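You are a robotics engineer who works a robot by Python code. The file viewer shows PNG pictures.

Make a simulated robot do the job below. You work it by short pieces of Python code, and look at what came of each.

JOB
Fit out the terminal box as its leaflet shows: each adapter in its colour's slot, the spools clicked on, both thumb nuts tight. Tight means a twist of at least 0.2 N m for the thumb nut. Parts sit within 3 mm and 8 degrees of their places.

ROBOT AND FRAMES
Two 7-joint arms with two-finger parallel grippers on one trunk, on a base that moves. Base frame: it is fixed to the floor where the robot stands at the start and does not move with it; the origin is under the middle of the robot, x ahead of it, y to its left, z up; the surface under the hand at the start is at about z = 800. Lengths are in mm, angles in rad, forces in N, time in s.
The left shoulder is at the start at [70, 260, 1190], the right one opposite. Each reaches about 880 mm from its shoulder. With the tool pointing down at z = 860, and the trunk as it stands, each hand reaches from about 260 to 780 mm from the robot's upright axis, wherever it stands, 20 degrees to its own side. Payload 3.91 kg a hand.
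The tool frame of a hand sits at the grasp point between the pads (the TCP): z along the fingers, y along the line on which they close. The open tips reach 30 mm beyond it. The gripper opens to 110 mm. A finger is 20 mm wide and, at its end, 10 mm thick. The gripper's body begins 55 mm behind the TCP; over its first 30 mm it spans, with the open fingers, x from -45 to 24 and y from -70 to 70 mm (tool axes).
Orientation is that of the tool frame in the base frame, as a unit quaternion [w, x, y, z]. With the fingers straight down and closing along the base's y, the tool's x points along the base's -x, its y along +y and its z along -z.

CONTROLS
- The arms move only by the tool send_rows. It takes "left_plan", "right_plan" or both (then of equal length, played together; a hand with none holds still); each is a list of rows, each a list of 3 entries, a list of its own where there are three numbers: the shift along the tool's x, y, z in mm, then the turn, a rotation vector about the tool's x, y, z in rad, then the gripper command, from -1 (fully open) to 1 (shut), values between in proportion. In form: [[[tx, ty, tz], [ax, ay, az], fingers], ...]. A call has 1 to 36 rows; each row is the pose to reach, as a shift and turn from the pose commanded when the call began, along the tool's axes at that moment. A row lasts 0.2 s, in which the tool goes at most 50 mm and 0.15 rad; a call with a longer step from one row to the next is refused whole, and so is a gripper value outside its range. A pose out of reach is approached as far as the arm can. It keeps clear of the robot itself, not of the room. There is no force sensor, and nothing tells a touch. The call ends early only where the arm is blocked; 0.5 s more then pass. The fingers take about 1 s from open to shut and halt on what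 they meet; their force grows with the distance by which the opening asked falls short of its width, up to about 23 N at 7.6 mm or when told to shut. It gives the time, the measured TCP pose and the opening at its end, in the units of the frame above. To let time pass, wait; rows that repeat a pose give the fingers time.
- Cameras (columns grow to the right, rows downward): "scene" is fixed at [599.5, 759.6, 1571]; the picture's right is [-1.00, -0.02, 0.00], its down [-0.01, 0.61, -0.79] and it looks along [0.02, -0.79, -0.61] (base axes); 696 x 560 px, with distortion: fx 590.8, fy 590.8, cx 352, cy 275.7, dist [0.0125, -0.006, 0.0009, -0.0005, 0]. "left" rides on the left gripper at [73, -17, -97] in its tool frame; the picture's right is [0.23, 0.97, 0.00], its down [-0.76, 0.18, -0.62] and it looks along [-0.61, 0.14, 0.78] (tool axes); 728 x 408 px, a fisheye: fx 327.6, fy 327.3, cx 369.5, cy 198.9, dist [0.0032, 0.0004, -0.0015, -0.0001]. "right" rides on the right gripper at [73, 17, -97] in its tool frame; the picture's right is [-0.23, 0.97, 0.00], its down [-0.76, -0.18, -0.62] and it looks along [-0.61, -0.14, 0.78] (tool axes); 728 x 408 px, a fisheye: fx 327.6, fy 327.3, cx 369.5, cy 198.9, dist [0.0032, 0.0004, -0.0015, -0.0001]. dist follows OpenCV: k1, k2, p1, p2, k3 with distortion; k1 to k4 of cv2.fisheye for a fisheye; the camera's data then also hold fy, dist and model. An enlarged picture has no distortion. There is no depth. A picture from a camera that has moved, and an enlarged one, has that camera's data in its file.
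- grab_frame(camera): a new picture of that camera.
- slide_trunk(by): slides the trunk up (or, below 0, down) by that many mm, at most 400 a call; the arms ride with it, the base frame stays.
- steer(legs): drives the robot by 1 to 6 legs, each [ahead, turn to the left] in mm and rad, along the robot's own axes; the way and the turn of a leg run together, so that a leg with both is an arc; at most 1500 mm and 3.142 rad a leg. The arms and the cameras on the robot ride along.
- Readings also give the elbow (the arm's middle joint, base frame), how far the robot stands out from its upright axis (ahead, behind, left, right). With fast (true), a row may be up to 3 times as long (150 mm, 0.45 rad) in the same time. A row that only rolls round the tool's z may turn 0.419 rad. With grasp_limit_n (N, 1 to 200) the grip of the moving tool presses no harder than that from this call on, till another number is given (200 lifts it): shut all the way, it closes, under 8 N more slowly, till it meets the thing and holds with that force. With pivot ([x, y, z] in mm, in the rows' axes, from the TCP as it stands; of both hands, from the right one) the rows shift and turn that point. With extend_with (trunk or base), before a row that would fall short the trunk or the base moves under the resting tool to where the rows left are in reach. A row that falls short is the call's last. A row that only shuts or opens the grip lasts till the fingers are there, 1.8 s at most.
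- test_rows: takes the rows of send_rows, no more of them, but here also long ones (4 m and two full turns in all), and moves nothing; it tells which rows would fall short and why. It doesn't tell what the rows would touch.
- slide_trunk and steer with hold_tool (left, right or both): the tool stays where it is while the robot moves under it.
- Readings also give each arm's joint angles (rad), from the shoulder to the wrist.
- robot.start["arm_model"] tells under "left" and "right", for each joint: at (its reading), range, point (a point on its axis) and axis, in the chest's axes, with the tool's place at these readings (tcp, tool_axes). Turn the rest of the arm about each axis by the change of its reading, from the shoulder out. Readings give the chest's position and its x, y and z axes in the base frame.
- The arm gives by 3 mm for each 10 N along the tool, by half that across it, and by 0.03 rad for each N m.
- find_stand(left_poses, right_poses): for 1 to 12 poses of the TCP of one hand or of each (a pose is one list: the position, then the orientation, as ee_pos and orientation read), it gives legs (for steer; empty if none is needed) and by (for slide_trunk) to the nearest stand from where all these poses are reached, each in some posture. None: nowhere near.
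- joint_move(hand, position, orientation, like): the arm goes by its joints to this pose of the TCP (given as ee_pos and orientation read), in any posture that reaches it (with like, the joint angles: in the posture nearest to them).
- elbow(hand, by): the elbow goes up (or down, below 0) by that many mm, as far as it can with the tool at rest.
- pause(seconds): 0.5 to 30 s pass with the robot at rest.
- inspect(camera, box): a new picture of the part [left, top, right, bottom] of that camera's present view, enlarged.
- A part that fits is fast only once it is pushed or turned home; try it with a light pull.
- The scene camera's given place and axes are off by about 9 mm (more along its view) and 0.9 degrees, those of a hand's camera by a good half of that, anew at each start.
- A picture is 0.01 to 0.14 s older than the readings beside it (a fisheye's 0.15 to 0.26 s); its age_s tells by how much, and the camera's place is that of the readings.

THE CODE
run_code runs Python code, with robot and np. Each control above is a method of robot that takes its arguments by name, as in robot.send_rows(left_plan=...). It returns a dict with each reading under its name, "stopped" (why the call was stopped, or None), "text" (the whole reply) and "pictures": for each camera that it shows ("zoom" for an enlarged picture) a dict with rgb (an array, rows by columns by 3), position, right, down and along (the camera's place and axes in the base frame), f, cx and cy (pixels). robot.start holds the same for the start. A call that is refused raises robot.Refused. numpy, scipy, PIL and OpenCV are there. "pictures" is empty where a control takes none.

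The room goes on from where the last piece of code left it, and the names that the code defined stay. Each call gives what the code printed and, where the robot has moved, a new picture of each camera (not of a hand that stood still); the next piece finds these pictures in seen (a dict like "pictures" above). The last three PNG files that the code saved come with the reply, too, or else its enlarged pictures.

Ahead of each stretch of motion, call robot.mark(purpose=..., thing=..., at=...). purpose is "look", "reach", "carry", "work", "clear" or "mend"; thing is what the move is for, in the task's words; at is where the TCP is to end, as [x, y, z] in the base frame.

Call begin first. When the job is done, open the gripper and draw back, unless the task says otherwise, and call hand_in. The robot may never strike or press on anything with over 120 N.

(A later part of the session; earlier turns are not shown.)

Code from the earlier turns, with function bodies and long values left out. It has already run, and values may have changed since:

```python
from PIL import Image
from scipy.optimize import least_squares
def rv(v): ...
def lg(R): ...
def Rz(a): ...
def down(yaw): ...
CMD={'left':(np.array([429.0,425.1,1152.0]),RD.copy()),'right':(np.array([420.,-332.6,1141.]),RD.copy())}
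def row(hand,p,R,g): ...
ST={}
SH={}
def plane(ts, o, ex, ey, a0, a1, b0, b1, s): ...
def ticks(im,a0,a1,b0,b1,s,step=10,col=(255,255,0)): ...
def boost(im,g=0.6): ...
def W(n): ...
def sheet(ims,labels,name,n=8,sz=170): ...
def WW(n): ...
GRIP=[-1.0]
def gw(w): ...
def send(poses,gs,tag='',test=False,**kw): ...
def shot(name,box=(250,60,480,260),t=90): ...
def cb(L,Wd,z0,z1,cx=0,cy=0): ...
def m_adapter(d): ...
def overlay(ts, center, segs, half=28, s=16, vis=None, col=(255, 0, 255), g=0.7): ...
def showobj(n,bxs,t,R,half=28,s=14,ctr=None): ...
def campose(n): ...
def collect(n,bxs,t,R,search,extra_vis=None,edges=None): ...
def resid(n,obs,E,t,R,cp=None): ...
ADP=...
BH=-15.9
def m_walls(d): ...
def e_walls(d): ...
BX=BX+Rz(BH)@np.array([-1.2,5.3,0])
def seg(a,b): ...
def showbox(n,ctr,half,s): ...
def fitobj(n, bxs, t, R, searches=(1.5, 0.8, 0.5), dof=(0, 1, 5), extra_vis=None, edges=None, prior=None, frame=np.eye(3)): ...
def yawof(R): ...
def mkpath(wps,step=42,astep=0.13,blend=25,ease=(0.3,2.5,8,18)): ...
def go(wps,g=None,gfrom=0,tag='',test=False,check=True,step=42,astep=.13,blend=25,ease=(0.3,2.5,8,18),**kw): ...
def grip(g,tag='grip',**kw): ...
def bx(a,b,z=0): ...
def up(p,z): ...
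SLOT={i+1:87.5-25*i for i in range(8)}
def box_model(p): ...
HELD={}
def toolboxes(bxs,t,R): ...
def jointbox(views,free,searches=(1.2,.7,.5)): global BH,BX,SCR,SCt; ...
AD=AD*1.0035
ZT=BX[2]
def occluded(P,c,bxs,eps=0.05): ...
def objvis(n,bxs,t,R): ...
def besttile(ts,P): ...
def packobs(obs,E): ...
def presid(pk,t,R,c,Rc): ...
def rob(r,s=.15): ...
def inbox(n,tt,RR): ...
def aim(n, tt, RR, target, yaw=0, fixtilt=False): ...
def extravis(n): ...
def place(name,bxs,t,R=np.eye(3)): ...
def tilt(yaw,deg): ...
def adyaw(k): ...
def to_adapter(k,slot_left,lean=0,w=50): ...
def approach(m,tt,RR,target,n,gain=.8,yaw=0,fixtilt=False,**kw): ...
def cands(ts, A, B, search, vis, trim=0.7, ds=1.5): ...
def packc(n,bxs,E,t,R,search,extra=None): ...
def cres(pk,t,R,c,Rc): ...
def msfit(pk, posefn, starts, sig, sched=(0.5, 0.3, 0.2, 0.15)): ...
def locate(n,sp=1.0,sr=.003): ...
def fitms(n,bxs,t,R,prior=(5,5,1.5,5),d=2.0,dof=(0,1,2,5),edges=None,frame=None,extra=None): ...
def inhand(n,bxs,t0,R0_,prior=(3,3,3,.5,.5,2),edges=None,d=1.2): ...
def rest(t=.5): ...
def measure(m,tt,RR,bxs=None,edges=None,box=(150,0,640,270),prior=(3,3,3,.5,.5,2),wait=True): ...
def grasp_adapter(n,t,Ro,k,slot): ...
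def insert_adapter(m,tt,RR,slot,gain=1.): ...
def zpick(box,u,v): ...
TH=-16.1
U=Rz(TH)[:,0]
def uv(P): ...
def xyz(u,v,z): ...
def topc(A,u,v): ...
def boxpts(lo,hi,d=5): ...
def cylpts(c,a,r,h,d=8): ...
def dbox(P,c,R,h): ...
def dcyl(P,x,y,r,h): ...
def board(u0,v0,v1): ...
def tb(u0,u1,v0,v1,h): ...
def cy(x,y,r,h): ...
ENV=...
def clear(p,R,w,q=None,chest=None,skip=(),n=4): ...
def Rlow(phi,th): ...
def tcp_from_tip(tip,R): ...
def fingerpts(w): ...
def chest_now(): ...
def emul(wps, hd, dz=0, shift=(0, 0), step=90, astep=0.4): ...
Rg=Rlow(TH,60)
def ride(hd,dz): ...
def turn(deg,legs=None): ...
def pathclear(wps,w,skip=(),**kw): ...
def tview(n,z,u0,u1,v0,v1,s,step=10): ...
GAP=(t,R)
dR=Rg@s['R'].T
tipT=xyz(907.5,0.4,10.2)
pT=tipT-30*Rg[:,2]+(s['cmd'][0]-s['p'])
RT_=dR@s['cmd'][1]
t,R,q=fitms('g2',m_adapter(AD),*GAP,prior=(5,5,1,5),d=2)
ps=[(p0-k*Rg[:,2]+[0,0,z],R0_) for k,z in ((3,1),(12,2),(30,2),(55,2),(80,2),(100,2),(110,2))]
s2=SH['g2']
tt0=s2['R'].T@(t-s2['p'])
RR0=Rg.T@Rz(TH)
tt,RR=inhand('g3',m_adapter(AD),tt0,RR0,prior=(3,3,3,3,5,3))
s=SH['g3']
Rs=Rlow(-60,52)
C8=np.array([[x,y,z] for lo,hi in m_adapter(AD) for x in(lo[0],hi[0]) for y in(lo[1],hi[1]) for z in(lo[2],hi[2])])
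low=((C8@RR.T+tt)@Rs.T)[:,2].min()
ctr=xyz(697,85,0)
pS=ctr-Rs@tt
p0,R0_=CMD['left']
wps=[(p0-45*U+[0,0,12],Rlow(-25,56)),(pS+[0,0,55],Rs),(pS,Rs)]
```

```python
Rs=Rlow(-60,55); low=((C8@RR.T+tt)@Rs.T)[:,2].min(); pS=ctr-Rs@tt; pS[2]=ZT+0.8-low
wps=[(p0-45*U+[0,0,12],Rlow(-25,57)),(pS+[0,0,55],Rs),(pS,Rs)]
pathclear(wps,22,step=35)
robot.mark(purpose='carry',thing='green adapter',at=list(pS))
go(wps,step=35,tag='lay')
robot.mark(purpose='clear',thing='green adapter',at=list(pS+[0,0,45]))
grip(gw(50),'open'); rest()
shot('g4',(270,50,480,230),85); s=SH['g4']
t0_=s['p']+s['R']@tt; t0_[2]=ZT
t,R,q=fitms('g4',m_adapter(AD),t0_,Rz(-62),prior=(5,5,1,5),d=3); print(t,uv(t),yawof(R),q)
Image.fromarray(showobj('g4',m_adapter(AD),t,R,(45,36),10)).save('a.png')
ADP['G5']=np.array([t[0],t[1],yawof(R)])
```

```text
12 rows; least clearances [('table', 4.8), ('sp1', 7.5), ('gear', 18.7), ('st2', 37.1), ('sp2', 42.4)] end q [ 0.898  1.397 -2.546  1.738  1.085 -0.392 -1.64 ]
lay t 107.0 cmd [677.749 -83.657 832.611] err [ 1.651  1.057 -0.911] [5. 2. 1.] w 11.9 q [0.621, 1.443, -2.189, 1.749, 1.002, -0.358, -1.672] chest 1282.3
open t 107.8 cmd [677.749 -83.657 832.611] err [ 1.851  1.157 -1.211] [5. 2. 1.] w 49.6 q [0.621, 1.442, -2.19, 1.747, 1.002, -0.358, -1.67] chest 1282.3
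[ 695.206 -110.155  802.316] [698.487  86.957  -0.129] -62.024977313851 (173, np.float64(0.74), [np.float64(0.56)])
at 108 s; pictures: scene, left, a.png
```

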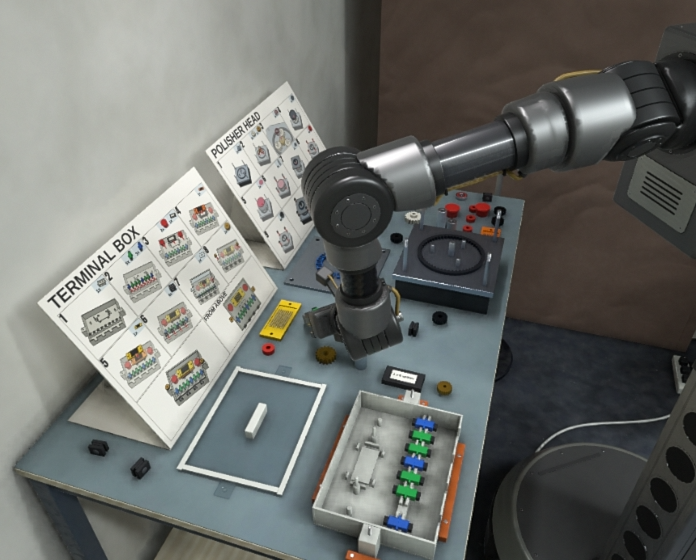

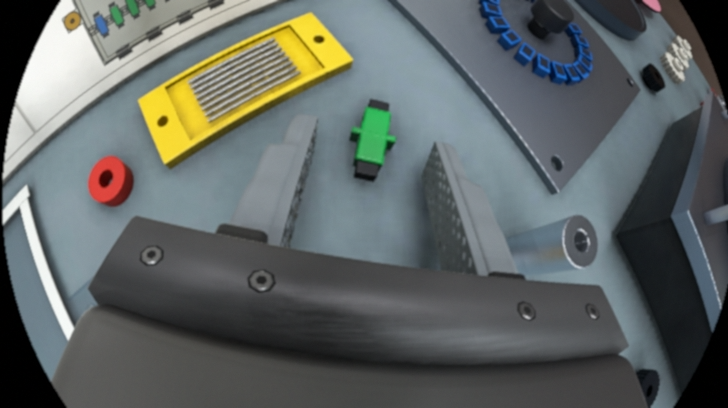

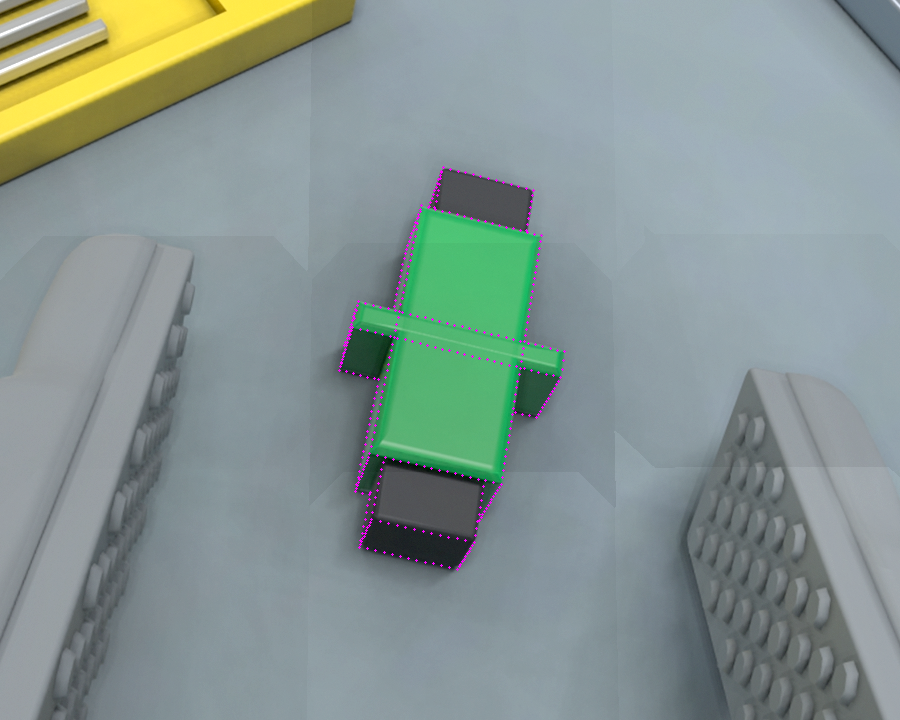

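```python
ENV['ad']=lambda P:dbox(P,np.r_[ADP['G5'][:2],ZT+5],Rz(ADP['G5'][2]),np.array([20,10.5,5.]))
p0,R0_=CMD['left']; R=down(ADP['G5'][2]-90); h=np.r_[ADP['G5'][:2],ZT+50]
wps=[(p0+[0,0,28],Rlow(-58,48)),(h+[0,0,14],R@rv(.2*lg(R.T@R0_))),(h,R)]
pathclear(wps,50,astep=.14,blend=8); t_=go(wps,test=True,astep=.14,blend=8)
if 'short' not in t_:
    robot.mark(purpose='reach',thing='green adapter',at=list(h-[0,0,19]))
    go(wps,astep=.14,blend=8,tag='upright'); rest()
    shot('hG5',(270,70,480,230),85)
    t,Ro,q=fitms('hG5',m_adapter(AD),np.r_[ADP['G5'][:2],ZT],Rz(ADP['G5'][2]),d=3); print(t,yawof(Ro),q); G=('hG5',t,Ro)
    s=SH['hG5']; print('reading vs cmd',s['p']-s['cmd'][0],1e3*lg(s['R']@s['cmd'][1].T))
    Image.fromarray(showobj('hG5',m_adapter(AD),t,Ro,(42,26),10)).save('a.png')
del ENV['ad']
```

```text
17 rows; least clearances [('ad', 11.2), ('ytray', 16.5), ('table', 17.5), ('sp1', 25.0), ('sp2', 31.0)] end q [ 1.129  1.418 -1.679  1.598 -1.027 -0.079  0.292]
17 rows: every row is in reach
upright t 111.9 cmd [ 695.206 -110.155  852.445] err [0.894 1.055 0.255] [2. 0. 3.] w 49.6 q [1.061, 1.417, -1.6, 1.588, -1.038, -0.086, 0.283] chest 1282.3
[ 695.654 -110.606  802.457] -61.93287561278665 (168, np.float64(0.69), [np.float64(0.41)])
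reading vs cmd [ 1.421  1.5   -0.158] [ 1.523 -2.692  1.075]
at 112 s; pictures: scene, left, a.png
```

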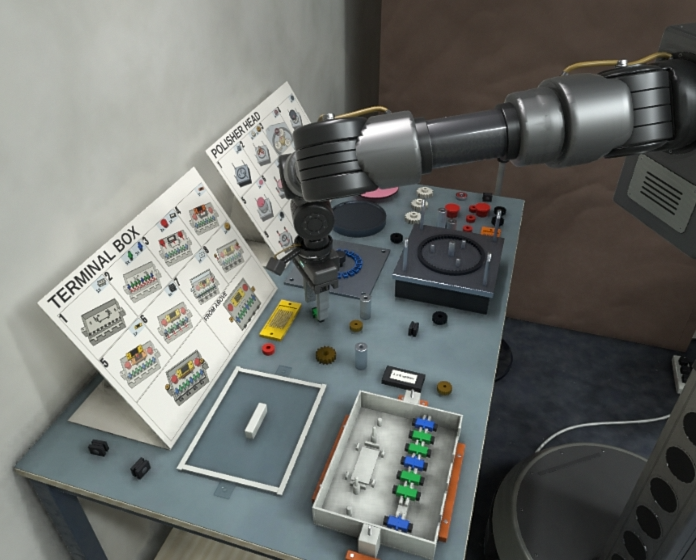

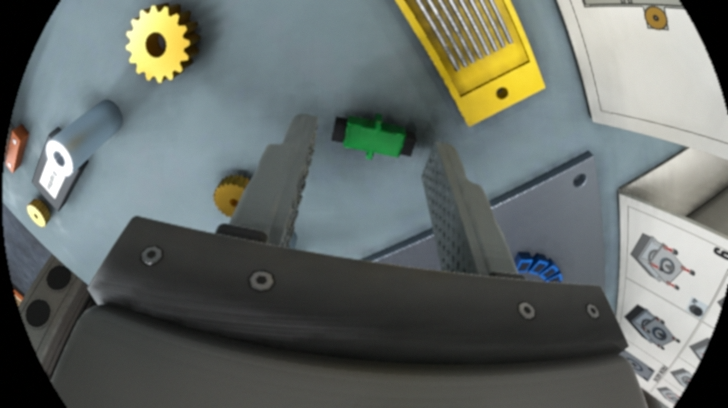

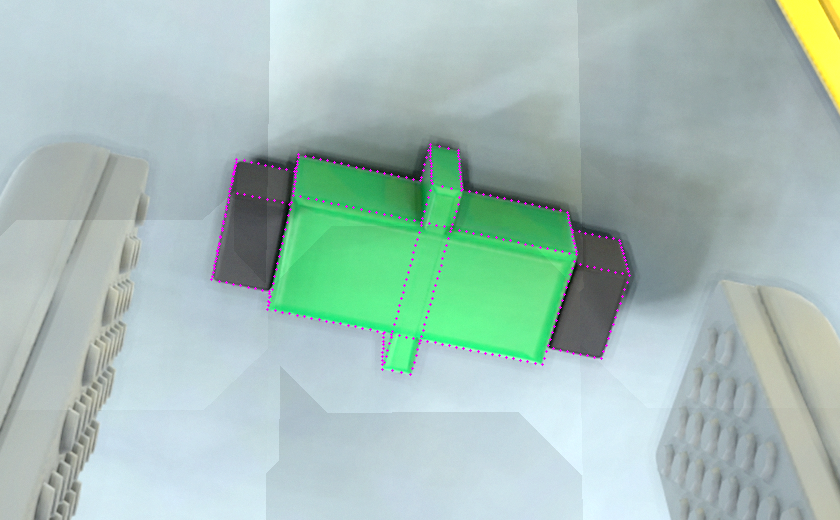

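```python
OFFS=np.array([1.0,1.3,-.3])
H=grasp_adapter(*G,'G5',2)
```

```text
grasp G5 t 114.5 cmd [ 694.152 -112.152  833.815] err [ 1.548  0.552 -0.615] [ 0. -2.  2.] w 39.0 q [1.025, 1.388, -1.613, 1.552, -0.99, -0.087, 0.272] chest 1282.3
hover slot 2 t 118.5 cmd [544.029 313.255 862.045] err [2.471 1.745 0.155] [ 4. -2. -2.] w 39.0 q [1.306, 2.384, -2.405, 1.852, -0.545, -0.052, 0.288] chest 1285.3
inhand h2 [-0.259 -0.14  31.617] [ 0.057 -0.027 -0.29 ] (153, np.float64(0.7), [])
locate h2 vs reading [0.048 0.39  0.313] [1.032 0.347 2.016] vs cmd [2.013 2.34  1.499] [6.86  0.19  0.135] n 342 score 0.74 [np.float64(0.56)]
in box (array([-29.43 ,  63.723,  29.482]), array([0.349, 0.173, 0.298]))
at 119 s; pictures: scene, left, a.png
```

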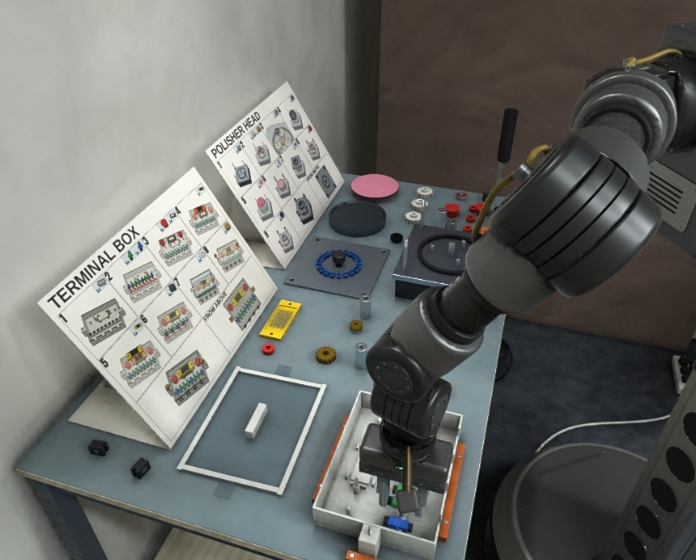

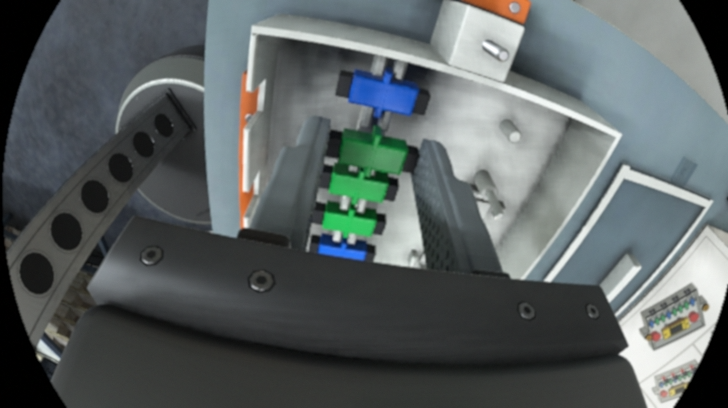

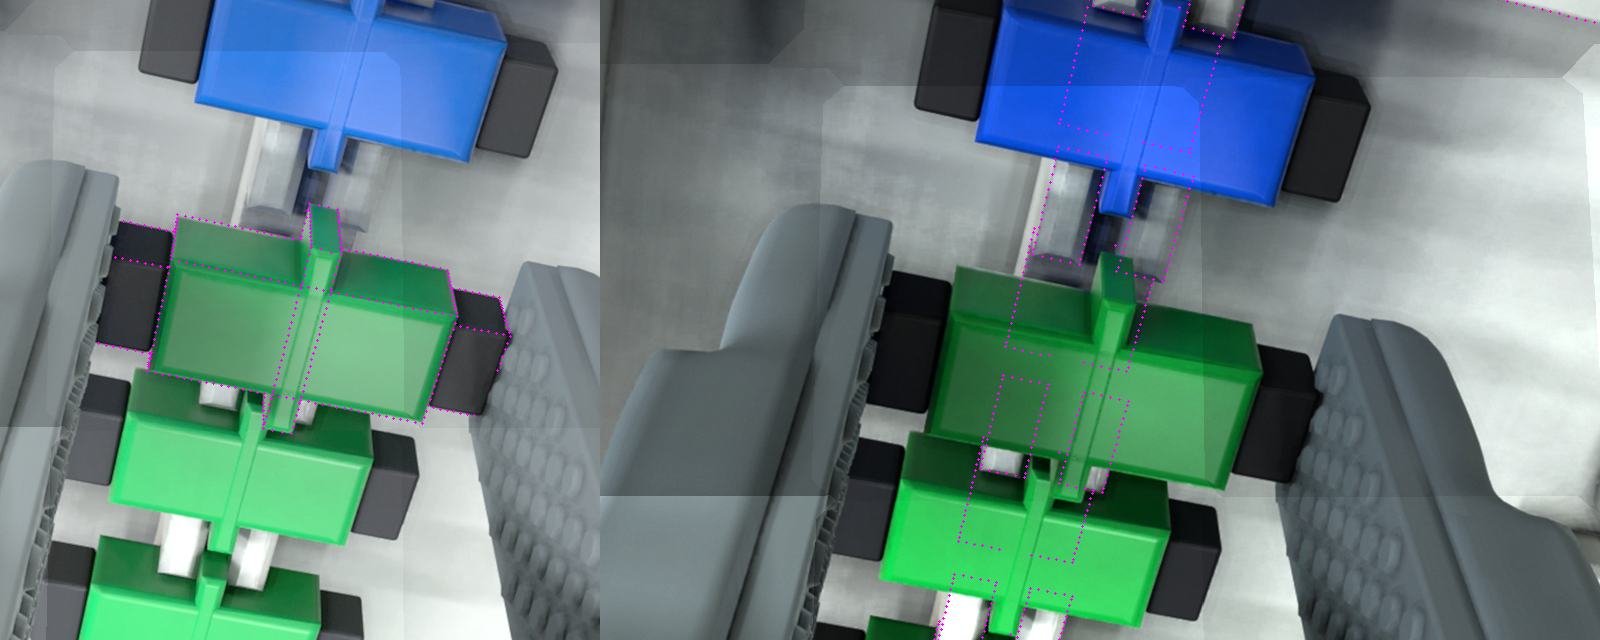

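```python
H=approach(*H,(-29.92,SLOT[2],25.3),'h2b',gain=.6)
p,a=inbox(*H)
if np.hypot(p[0]+29.92,p[1]-SLOT[2])<1.0: insert_adapter(*H,2,gain=.8)
else: Image.fromarray(showbox('h2b',[-28,SLOT[2],20],(45,32),10)).save('b.png')
```

```text
move [-0.803 -1.046 -4.182]
approach t 119.9 cmd [543.547 312.628 857.863] err [1.353 1.672 0.637] [ 7.  0. -4.] w 39.0 q [1.319, 2.379, -2.421, 1.845, -0.539, -0.059, 0.278] chest 1285.3
inhand h2b [-0.233 -0.147 31.634] [0.077 0.013 0.095] (153, np.float64(0.72), [])
locate h2b vs reading [0.416 0.866 0.031] [-0.166 -0.512  0.031] vs cmd [2.018 2.544 0.635] [ 7.434  0.097 -3.497] n 330 score 0.75 [np.float64(0.6)]
in box (array([-29.786,  63.232,  24.418]), array([ 0.395,  0.255, -0.303]))
move [-0.327 -0.667 -7.418]
insert t 121.9 cmd [543.285 312.094 849.544] err [1.015 1.806 1.056] [ 4.  1. -2.] w 39.0 q [1.342, 2.374, -2.442, 1.831, -0.536, -0.066, 0.281] chest 1283.9
inhand i2 [-0.232 -0.146 31.658] [-0.068  0.143 -0.071] (153, np.float64(0.59), [np.float64(0.54)])
locate i2 vs reading [0.535 0.03  0.647] [ 1.179 -1.437  0.891] vs cmd [2.07  2.467 1.916] [ 7.555 -0.273  0.035] n 324 score 0.77 [np.float64(0.63)]
SEATED? [-29.81   62.594  17.358] [0.55  0.167 0.272]
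at 122 s; pictures: scene, left, b.png
```

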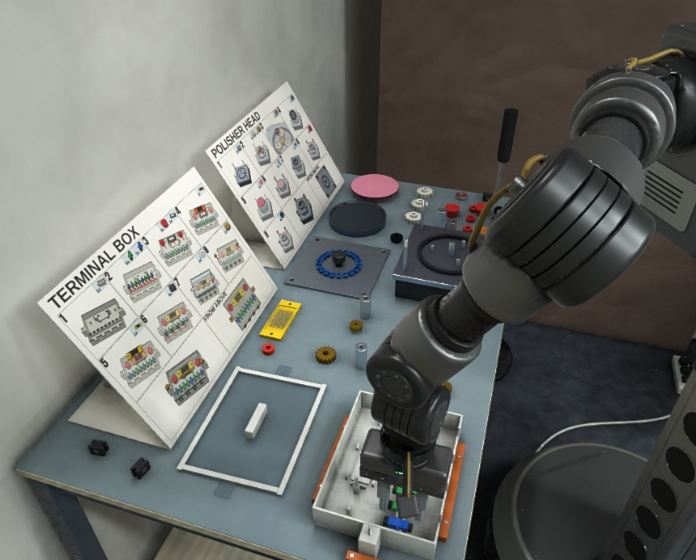

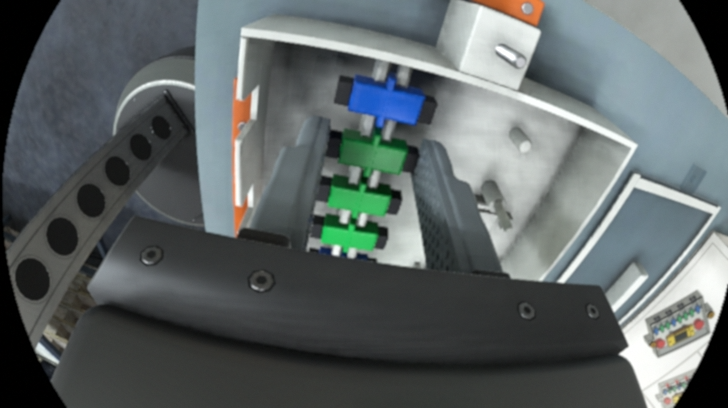

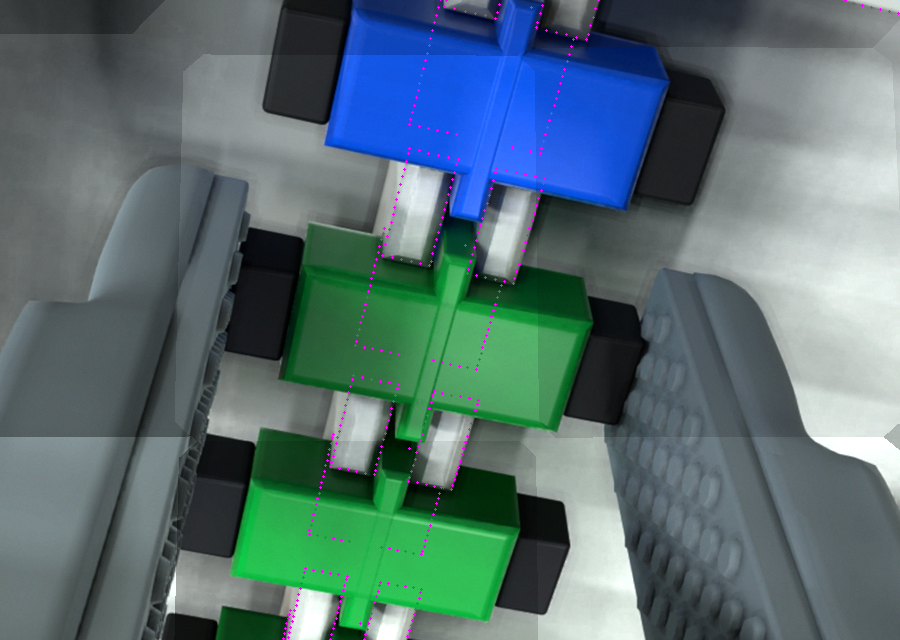

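```python
def tobox(P): return Rz(BH).T@(np.array(P)-BX)
def patches(views,c,half,s=14):
    I=[];L=[]
    for n in views:
        t,m=besttile(WW(n),bx(*c))
        if m<0.01: continue
        im=boost(plane(WW(n),bx(*c),Rz(BH)@[0,-1,0],Rz(BH)@[-1,0,0],-half,half,-half,half,s),1.5); I.append(ticks(im,-half,half,-half,half,s,5,(255,0,255))); L.append(n)
    return I,L
I,L=patches(['h5','h4c','h3c','h1b','h2b','s1'],(42,81,16),12); I2,L2=patches(['h7','i7','h6','h8','i8b','s1'],(42,-81,16),12)
I3,L3=patches(['h5','h4c','h3c','h2b','h6','s1'],(42,45.5,41),12); I4,L4=patches(['h7','i7','h6','h8','i8b','s1'],(42,-45.5,41),12)
sheet(I+I2+I3+I4,L+L2+L3+L4,'a.png',6,300)
```

```text
at 122 s; pictures: a.png
```

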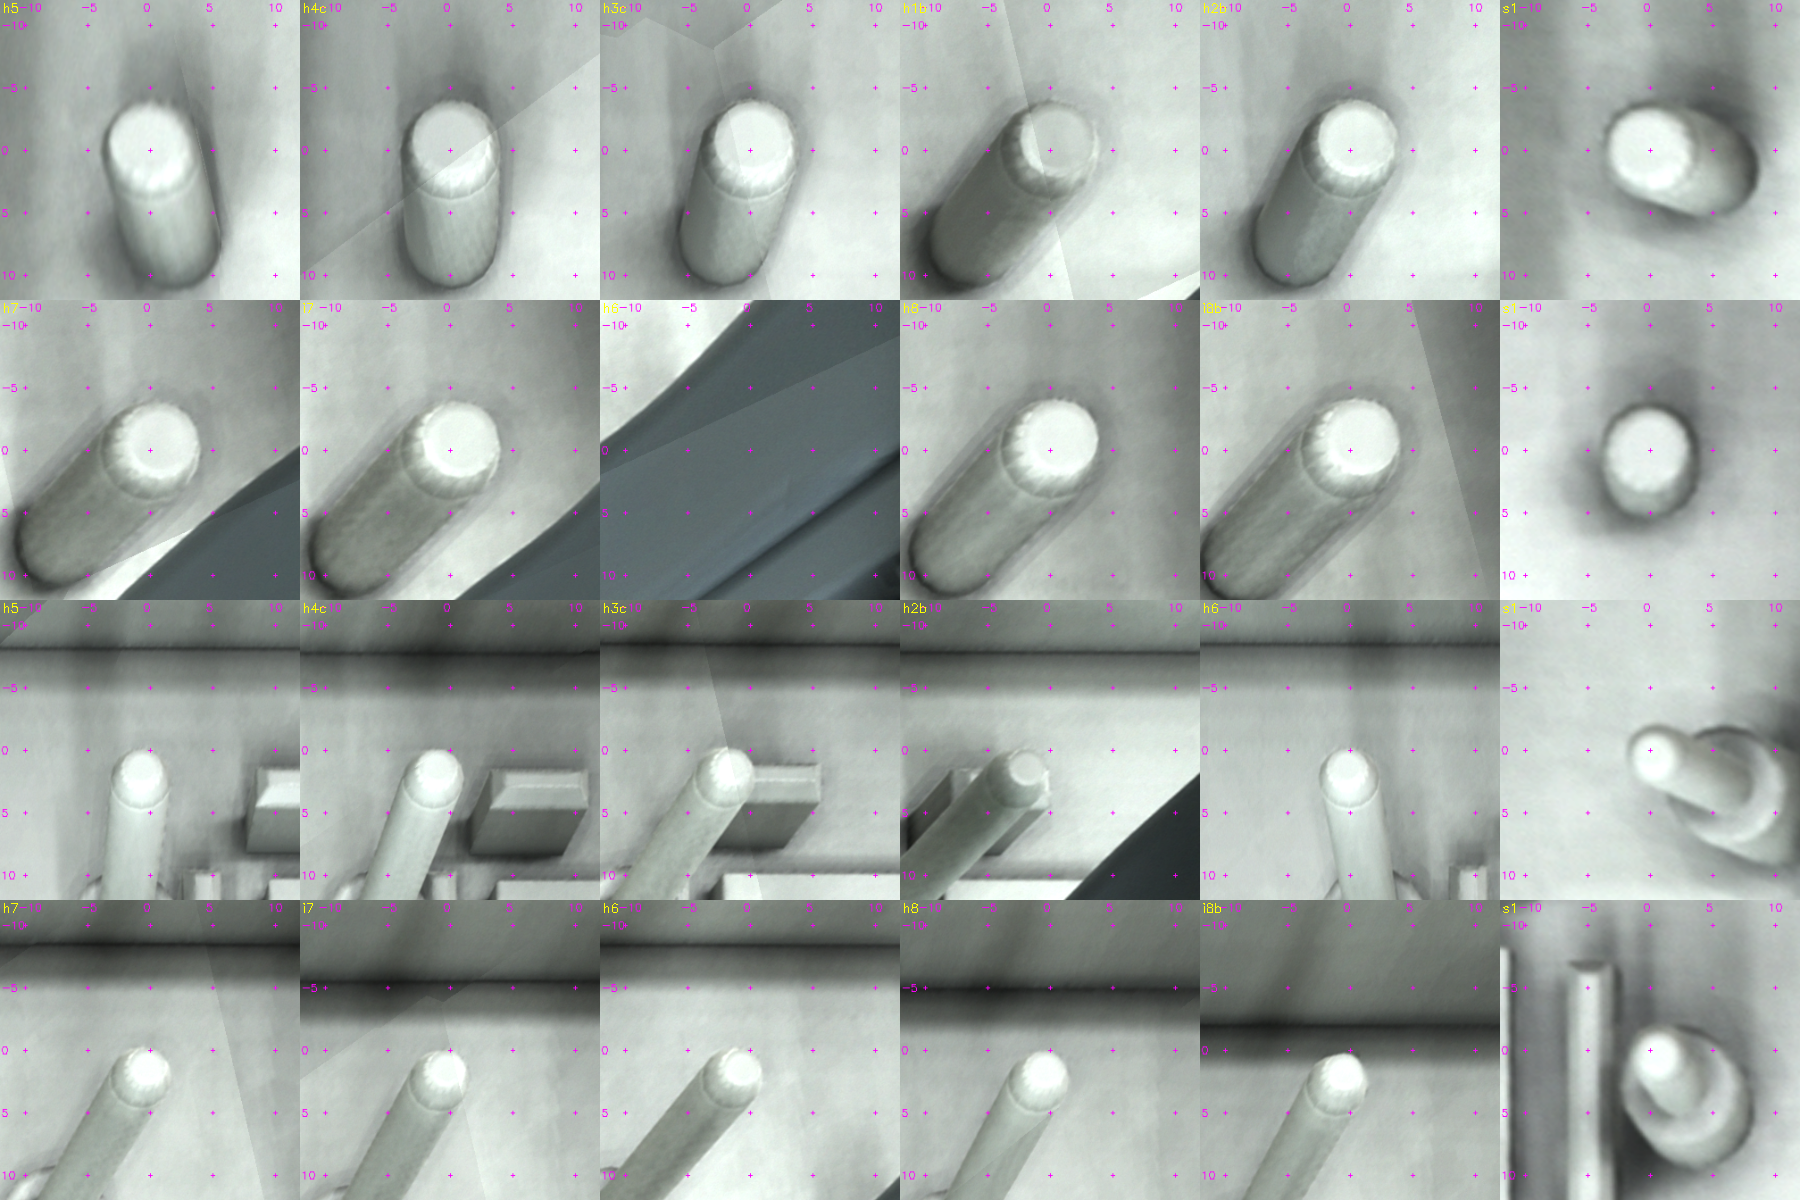

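```python
ENV.update({'sp3':cy(405,-402,11,48.5),'sp4':cy(424,-452,11,48.5),'bn1':cy(290,-458,15,15),'bn2':cy(277,-505,15,15),'rr1':cy(362,-429,11,11),'rr2':cy(348,-475,11,11),'rr3':cy(335,-522,11,11),'bear':cy(357,-583,14,12),
'gearsW':tb(555,605,-460,-285,26),'pole':cy(205,-797,16,170),'disc':cy(615,-470,72,25)})
SPO={'A':np.array([391,-502.]),'B':np.array([315.5,-508.])}
OFFS=np.array([1.8,1.5,.3])
p0,R0_=CMD['left']; Rs=down(-135)
h=np.r_[SPO['A'],ZT+24+12+30]
def viaR(p0,R0_,h,R1):
    return [(up(p0,920),R0_),((612,130,930),down(-112)),((615,-150,935),down(-122)),((550,-385,935),down(-130)),(up(h,915),R1),(h,R1)]
wps=viaR(p0,R0_,h,Rs)
pathclear(wps,52,skip=('box',),blend=40,step=45); t_=go(wps,test=True,blend=40,step=45)
if 'short' not in t_:
    robot.mark(purpose='clear',thing='green adapter',at=list(up(p0,920))); grip(gw(52),'open')
    robot.mark(purpose='reach',thing='spool',at=list(h-[0,0,20]))
    go(wps,blend=40,step=45,tag='to spool A'); rest()
    shot('sA',(150,0,640,280),100)
    Image.fromarray(tview('sA',24,380,580,-500,-260,6)).save('a.png')
```

```text
27 rows; least clearances [('gearsW', 10.4), ('rr2', 25.0), ('st2', 35.4), ('st4', 35.9), ('table', 36.0)] end q [ 1.331  0.274 -1.643  1.023 -1.333 -0.126  1.17 ]
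27 rows: every row is in reach
open t 122.7 cmd [543.285 312.094 849.544] err [1.415 3.106 0.256] [ 4.  1. -2.] w 51.9 q [1.346, 2.372, -2.445, 1.829, -0.536, -0.066, 0.281] chest 1283.8
to spool A t 128.3 cmd [ 391.    -502.     868.445] err [-0.1    0.9   -2.345] [ 7. -1. -4.] w 51.9 q [1.445, 0.255, -1.944, 1.101, -1.159, 0.072, 1.307] chest 1283.1
at 129 s; pictures: scene, left, a.png
```

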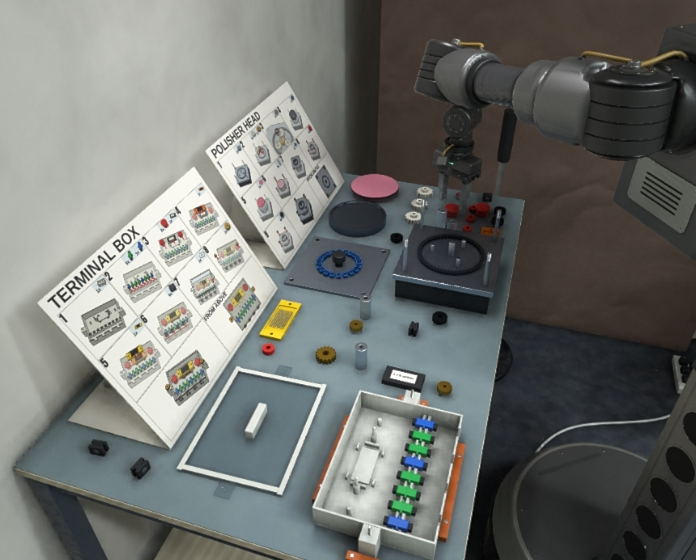

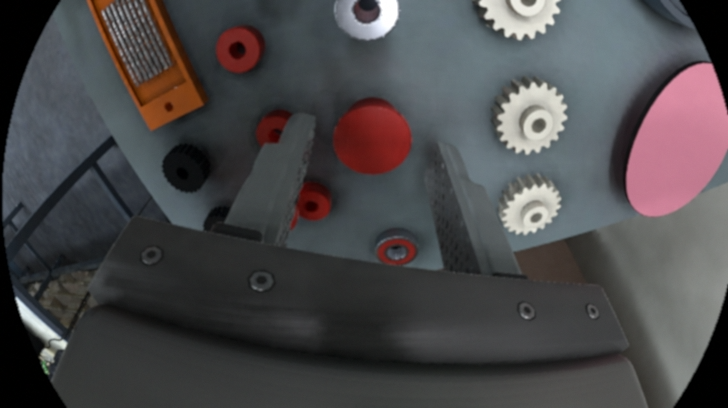

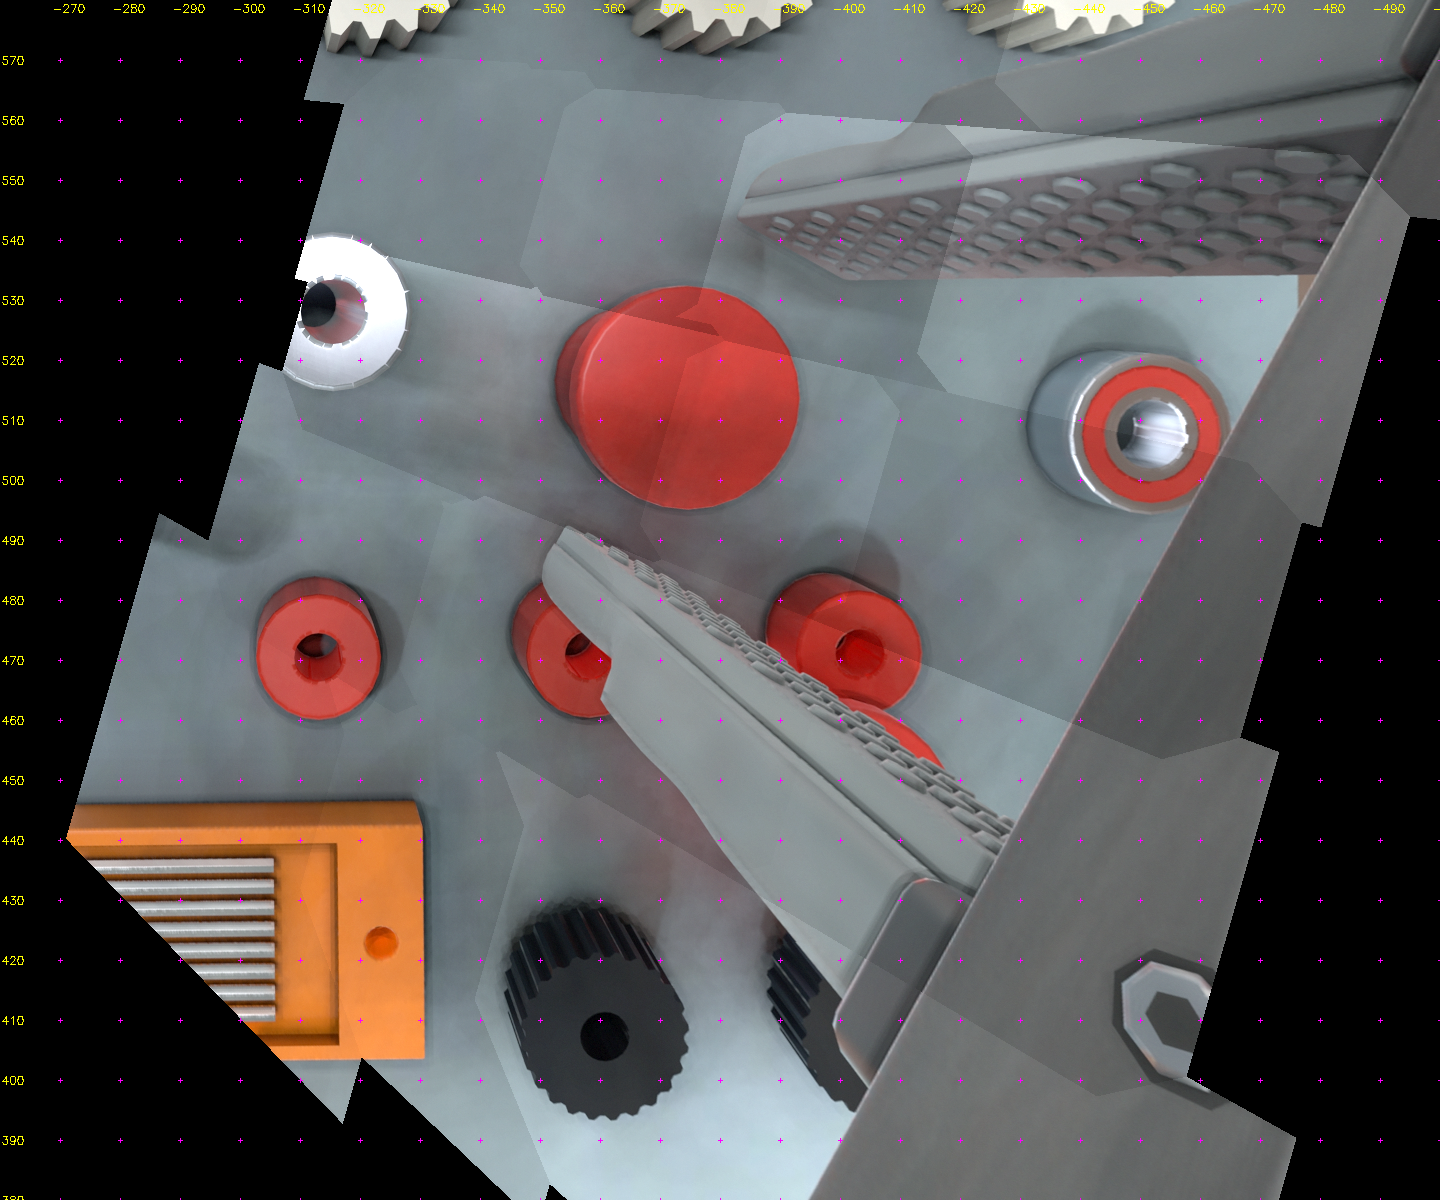

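```python
def ring(r,z,cx=0,cy=0,n=None):
    n=n or max(8,int(2*np.pi*r/2.6)); th=np.arange(n+1)*2*np.pi/n; k=r*(1+(np.pi/n)**2/6*.6)
    P=np.c_[cx+k*np.cos(th),cy+k*np.sin(th),np.full(n+1,z)]; return [(P[i],P[i+1]) for i in range(n)]
def spool_edges(d,c):
    # c: camera in the spool's frame; d: flange radius, core radius, height, flange thickness
    r1,r2,h,t=d; E=ring(r1,h,n=44); keep_=[True]*44
    for r,z in((r1,h-t),(r2,0)):
        for A,B in ring(r,z,n=44):
            M=(A+B)/2; v=c-M; ok=M[:2]@v[:2]/r/np.linalg.norm(v[:2])>.25
            if z==0:
                for zz in(h-t,h): X=M+v*(zz/v[2]); ok=ok and np.hypot(X[0],X[1])>r1+.5
            E.append((A,B)); keep_.append(ok)
    return E,np.array(keep_)
def sp_E(n,d,t,R):
    E,k=spool_edges(d,R.T@(campose(n)[0]-t)); return [e for e,a in zip(E,k) if a],k
SPD=np.array([18.7,14.,24.,3.]); NOB=[(np.zeros(3),np.ones(3)*1e-3)]
tA=xyz(513.9,-374.5,0)
for search in(2.5,1.2,.7):
    ob={}
    for n in('sA','scene'):
        E,k=sp_E(n,SPD,tA,np.eye(3)); ob[n]=(collect(n,NOB,tA,np.eye(3),search,edges=E),k)
    def f(x):
        r=[]
        for n,(o,k) in ob.items():
            E=[e for e,a in zip(spool_edges(x[2:6],np.array([0,0,100.])+[50,0,0])[0],k) if a]
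            r.append(resid(n,o,E,np.r_[x[:2],ZT]+(np.r_[x[6:8],0] if n=='scene' else 0),np.eye(3)))
        return np.r_[np.concatenate(r),x[6:8]*.02]
    s=least_squares(f,np.r_[tA[:2],SPD,0,0],loss='cauchy',f_scale=.2); tA=np.r_[s.x[:2],ZT]; SPD=s.x[2:6]; print(s.x,np.median(abs(s.fun)))
def showE(n,E,t,R,half=30,s=12,ctr=(0,0,12),bxs=None): return overlay(WW(n),t+R@np.array(ctr,float),[(t+R@a,t+R@b) for a,b in E],half,s,objvis(n,NOB if bxs is None else bxs,t,R))
Image.fromarray(np.hstack([showE(n,sp_E(n,SPD,tA,np.eye(3))[0],tA,np.eye(3)) for n in('sA','scene')])).save('a.png')
s=SH['sA']; print('reading vs cmd',s['p']-s['cmd'][0])
```

```text
[ 389.132 -503.362   18.916  -13.253   21.703    3.331    1.422   -2.987] 0.08114053915781402
[  389.426  -502.872    18.748 -1779.961    22.833     3.377     1.097    -1.263] 0.0482411161441927
[  388.93   -503.711    18.992 -3792.263    21.        3.373     1.285    -3.845] 0.04250923833444758
reading vs cmd [-0.161  1.405 -2.557]
at 129 s; pictures: a.png
```

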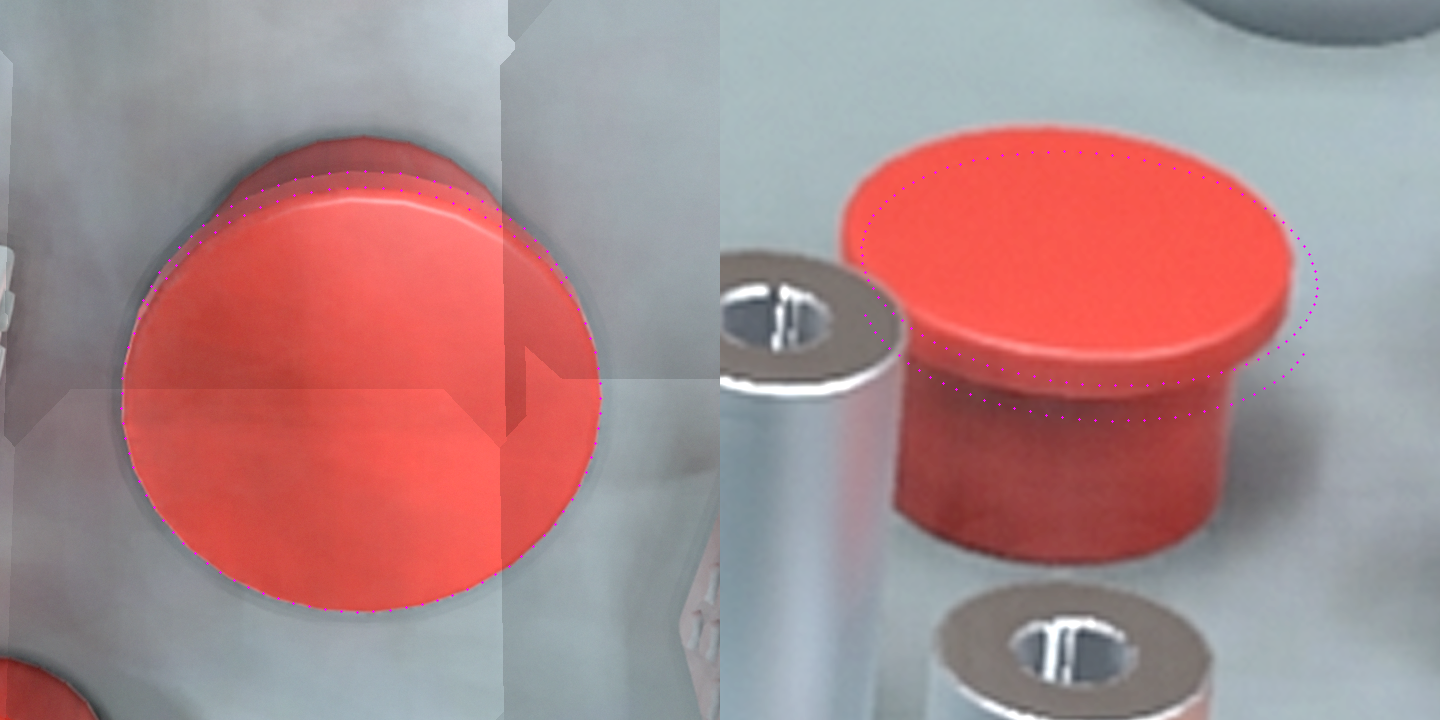

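```python
def spool_edges(d,c):
    r1,r2,h,t=d; E=ring(r1,h,n=44); keep_=[True]*44
    for r,z,n in((r1,h-t,44),(r2,0,32)):
        for A,B in ring(r,z,n=n):
            M=(A+B)/2; v=c-M; ok=M[:2]@v[:2]/r/np.linalg.norm(v[:2])>.25
            if z==0:
                for zz in(h-t,h): X=M+v*(zz/v[2]); ok=ok and np.hypot(X[0],X[1])>r1+.4
            E.append((A,B)); keep_.append(ok)
    return E,np.array(keep_)
SPD=np.array([18.85,13.85,22.7,3.5]); tA=np.array([389.4,-502.9,ZT]); off=np.array([1.1,-1.3])
for search in(1.2,.7,.5):
    ob={}
    for n in('sA','scene'):
        t_=tA+(np.r_[off,0] if n=='scene' else 0); E,k=sp_E(n,SPD,t_,np.eye(3)); ob[n]=(collect(n,NOB,t_,np.eye(3),search,edges=E),k)
    def f(x):
        r=[]
        for n,(o,k) in ob.items():
            E=[e for e,a in zip(spool_edges(x[2:6],np.array([50,0,100.]))[0],k) if a]
            r.append(resid(n,o,E,np.r_[x[:2],ZT]+(np.r_[x[6:8],0] if n=='scene' else [0,0,x[8]]),np.eye(3)))
        return np.r_[np.concatenate(r),x[6:8]*.02,x[8]*.1]
    s=least_squares(f,np.r_[tA[:2],SPD,off,0],loss='cauchy',f_scale=.2); tA=np.r_[s.x[:2],ZT]; SPD=s.x[2:6]; off=s.x[6:8]; print(s.x,np.median(abs(s.fun)))
dzA=s.x[8]
Image.fromarray(np.hstack([showE(n,sp_E(n,SPD,t_,np.eye(3))[0],t_,np.eye(3)) for n,t_ in(('sA',tA+[0,0,dzA]),('scene',tA+np.r_[off,0]))])).save('a.png')
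```

```text
[ 389.096 -503.438   18.928   14.771   22.437    3.376    1.661   -1.672   -0.87 ] 0.05895386717269047
[ 389.061 -503.506   18.922   14.83    22.417    3.397    1.689   -1.663   -0.944] 0.05077923471318741
[ 389.079 -503.497   18.92    14.83    22.42     3.408    1.671   -1.673   -0.875] 0.05667457984469037
at 129 s; pictures: a.png
```

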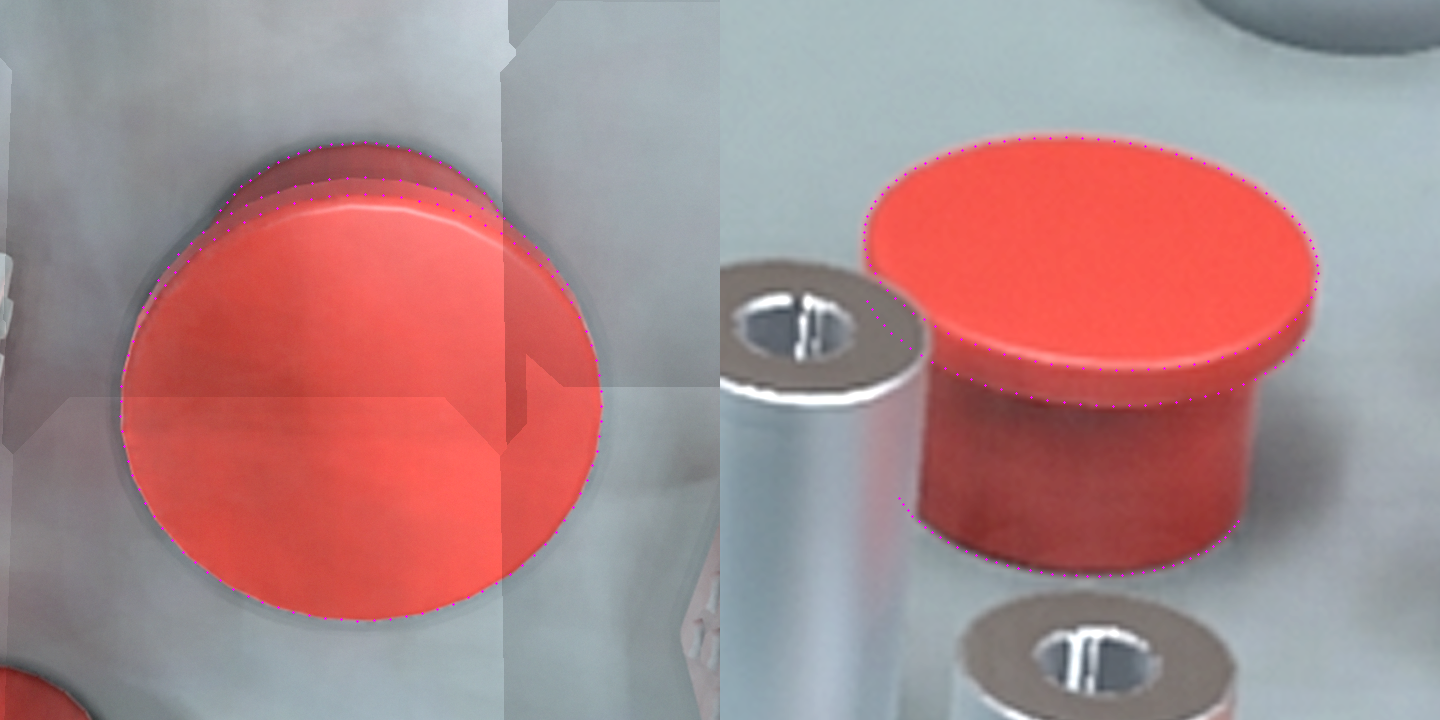

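```python
def relgo(n,Pworld,R=None):
    # commanded pose that brings the TCP to Pworld (in shot n's frame) with true orientation R
    s=SH[n]; return np.array(Pworld,float)+s['cmd'][0]-s['p'],(s['cmd'][1] if R is None else R@s['R'].T@s['cmd'][1])
def inhand_spool(n,tt,RR,prior=(3,3,3,1.,1.5)):
    s=SH[n]; t=s['p']+s['R']@tt; R=s['R']@RR
    for d in(1.5,.4):
        E,_=sp_E(n,SPD,t,R); t,R,q=fitms(n,NOB,t,R,prior,d,range(5),E,s['R'])
    t2=s['R'].T@(t-s['p']); R2=s['R'].T@R; HELD[n]=toolboxes([cb(34,34,0,23)],t2,R2)
    print('inhand',n,t2,'tilt',np.degrees(lg(R2@RR.T)),q); return t2,R2
def spool_state(n,tt,RR,wait=True):
    if wait: rest()
    shot(n,(110,0,640,280),100); tt,RR=inhand_spool(n,tt,RR); locate(n); s=SH[n]
    b=tobox(s['p']+s['R']@tt); ax=Rz(BH).T@s['R']@RR[:,2]; print('spool bottom',b,'axis deg',np.degrees(ax[:2]),'top',b+ax*SPD[2])
    t=s['p']+s['R']@tt;R=s['R']@RR
    Image.fromarray(np.hstack([showE(n,sp_E(n,SPD,t,R)[0],t,R,(30,34),10),showbox(n,[42,b[1]+10,15],(60,34),10)])).save('a.png')
    return n,tt,RR
def viaL(p0,R0_,h,R1,z=935):
    return [(up(p0,z),R0_),((550,-385,z),down(-130)),((615,-150,z),down(-120)),((615,60,z),down(-110)),(up(h,z-15),R1),(h,R1)]
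p,R=relgo('sA',tA+[0,0,dzA+13+30],down(-135))
robot.mark(purpose='reach',thing='spool',at=list(p))
ps=mkpath([(p,R)],step=10,ease=(1,3)); send(ps+[(p,R)],[GRIP[0]]*len(ps)+[1],'grasp spool')
if not 35<ST['left_width']<39: raise RuntimeError('grip')
RSP=rv([np.pi,0,0]); tt=np.array([0,0,43.]); Rb=down(BH-90)
h=bx(42,-81,23)+[0,0,43]-OFFS
wps=viaL(p,R,h,Rb); pathclear(wps,38,skip=('box',),blend=40,step=45)
robot.mark(purpose='carry',thing='spool',at=list(h-[0,0,20]))
go(wps,blend=40,step=45,tag='to peg R')
H=spool_state('pR1',tt,RSP)
```

```text
grasp spool t 130.9 cmd [ 389.24  -504.902  847.127] err [ 1.06   1.702 -3.927] [ 3. -3.  3.] w 36.6 q [1.403, 0.232, -1.953, 1.04, -1.124, 0.063, 1.286] chest 1283.1
24 rows; least clearances [('gearsW', 13.4), ('studR', 18.6), ('rr2', 25.7), ('table', 34.8), ('st2', 43.0)] end q [ 1.688  2.277 -2.205  2.068 -1.115 -0.319  0.679]
to peg R t 136.1 cmd [573.596 155.44  868.145] err [ 1.804 -0.34  -2.345] [ 6. -1.  0.] w 36.6 q [1.552, 2.21, -2.222, 2.072, -0.965, -0.297, 0.707] chest 1281.8
inhand pR1 [-0.717 -0.159 42.48 ] tilt [ 0.17  -0.404 -0.   ] (196, np.float64(0.81), [])
locate pR1 vs reading [1.285 0.521 0.415] [-1.776  1.123  2.757] vs cmd [ 2.653  0.725 -0.631] [ 4.856 -0.43   0.932] n 314 score 0.77 [np.float64(0.63)]
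spool bottom [ 42.834 -82.029  22.587] axis deg [0.221 0.13 ] top [ 42.921 -81.978  45.007]
at 137 s; pictures: scene, left, a.png
```

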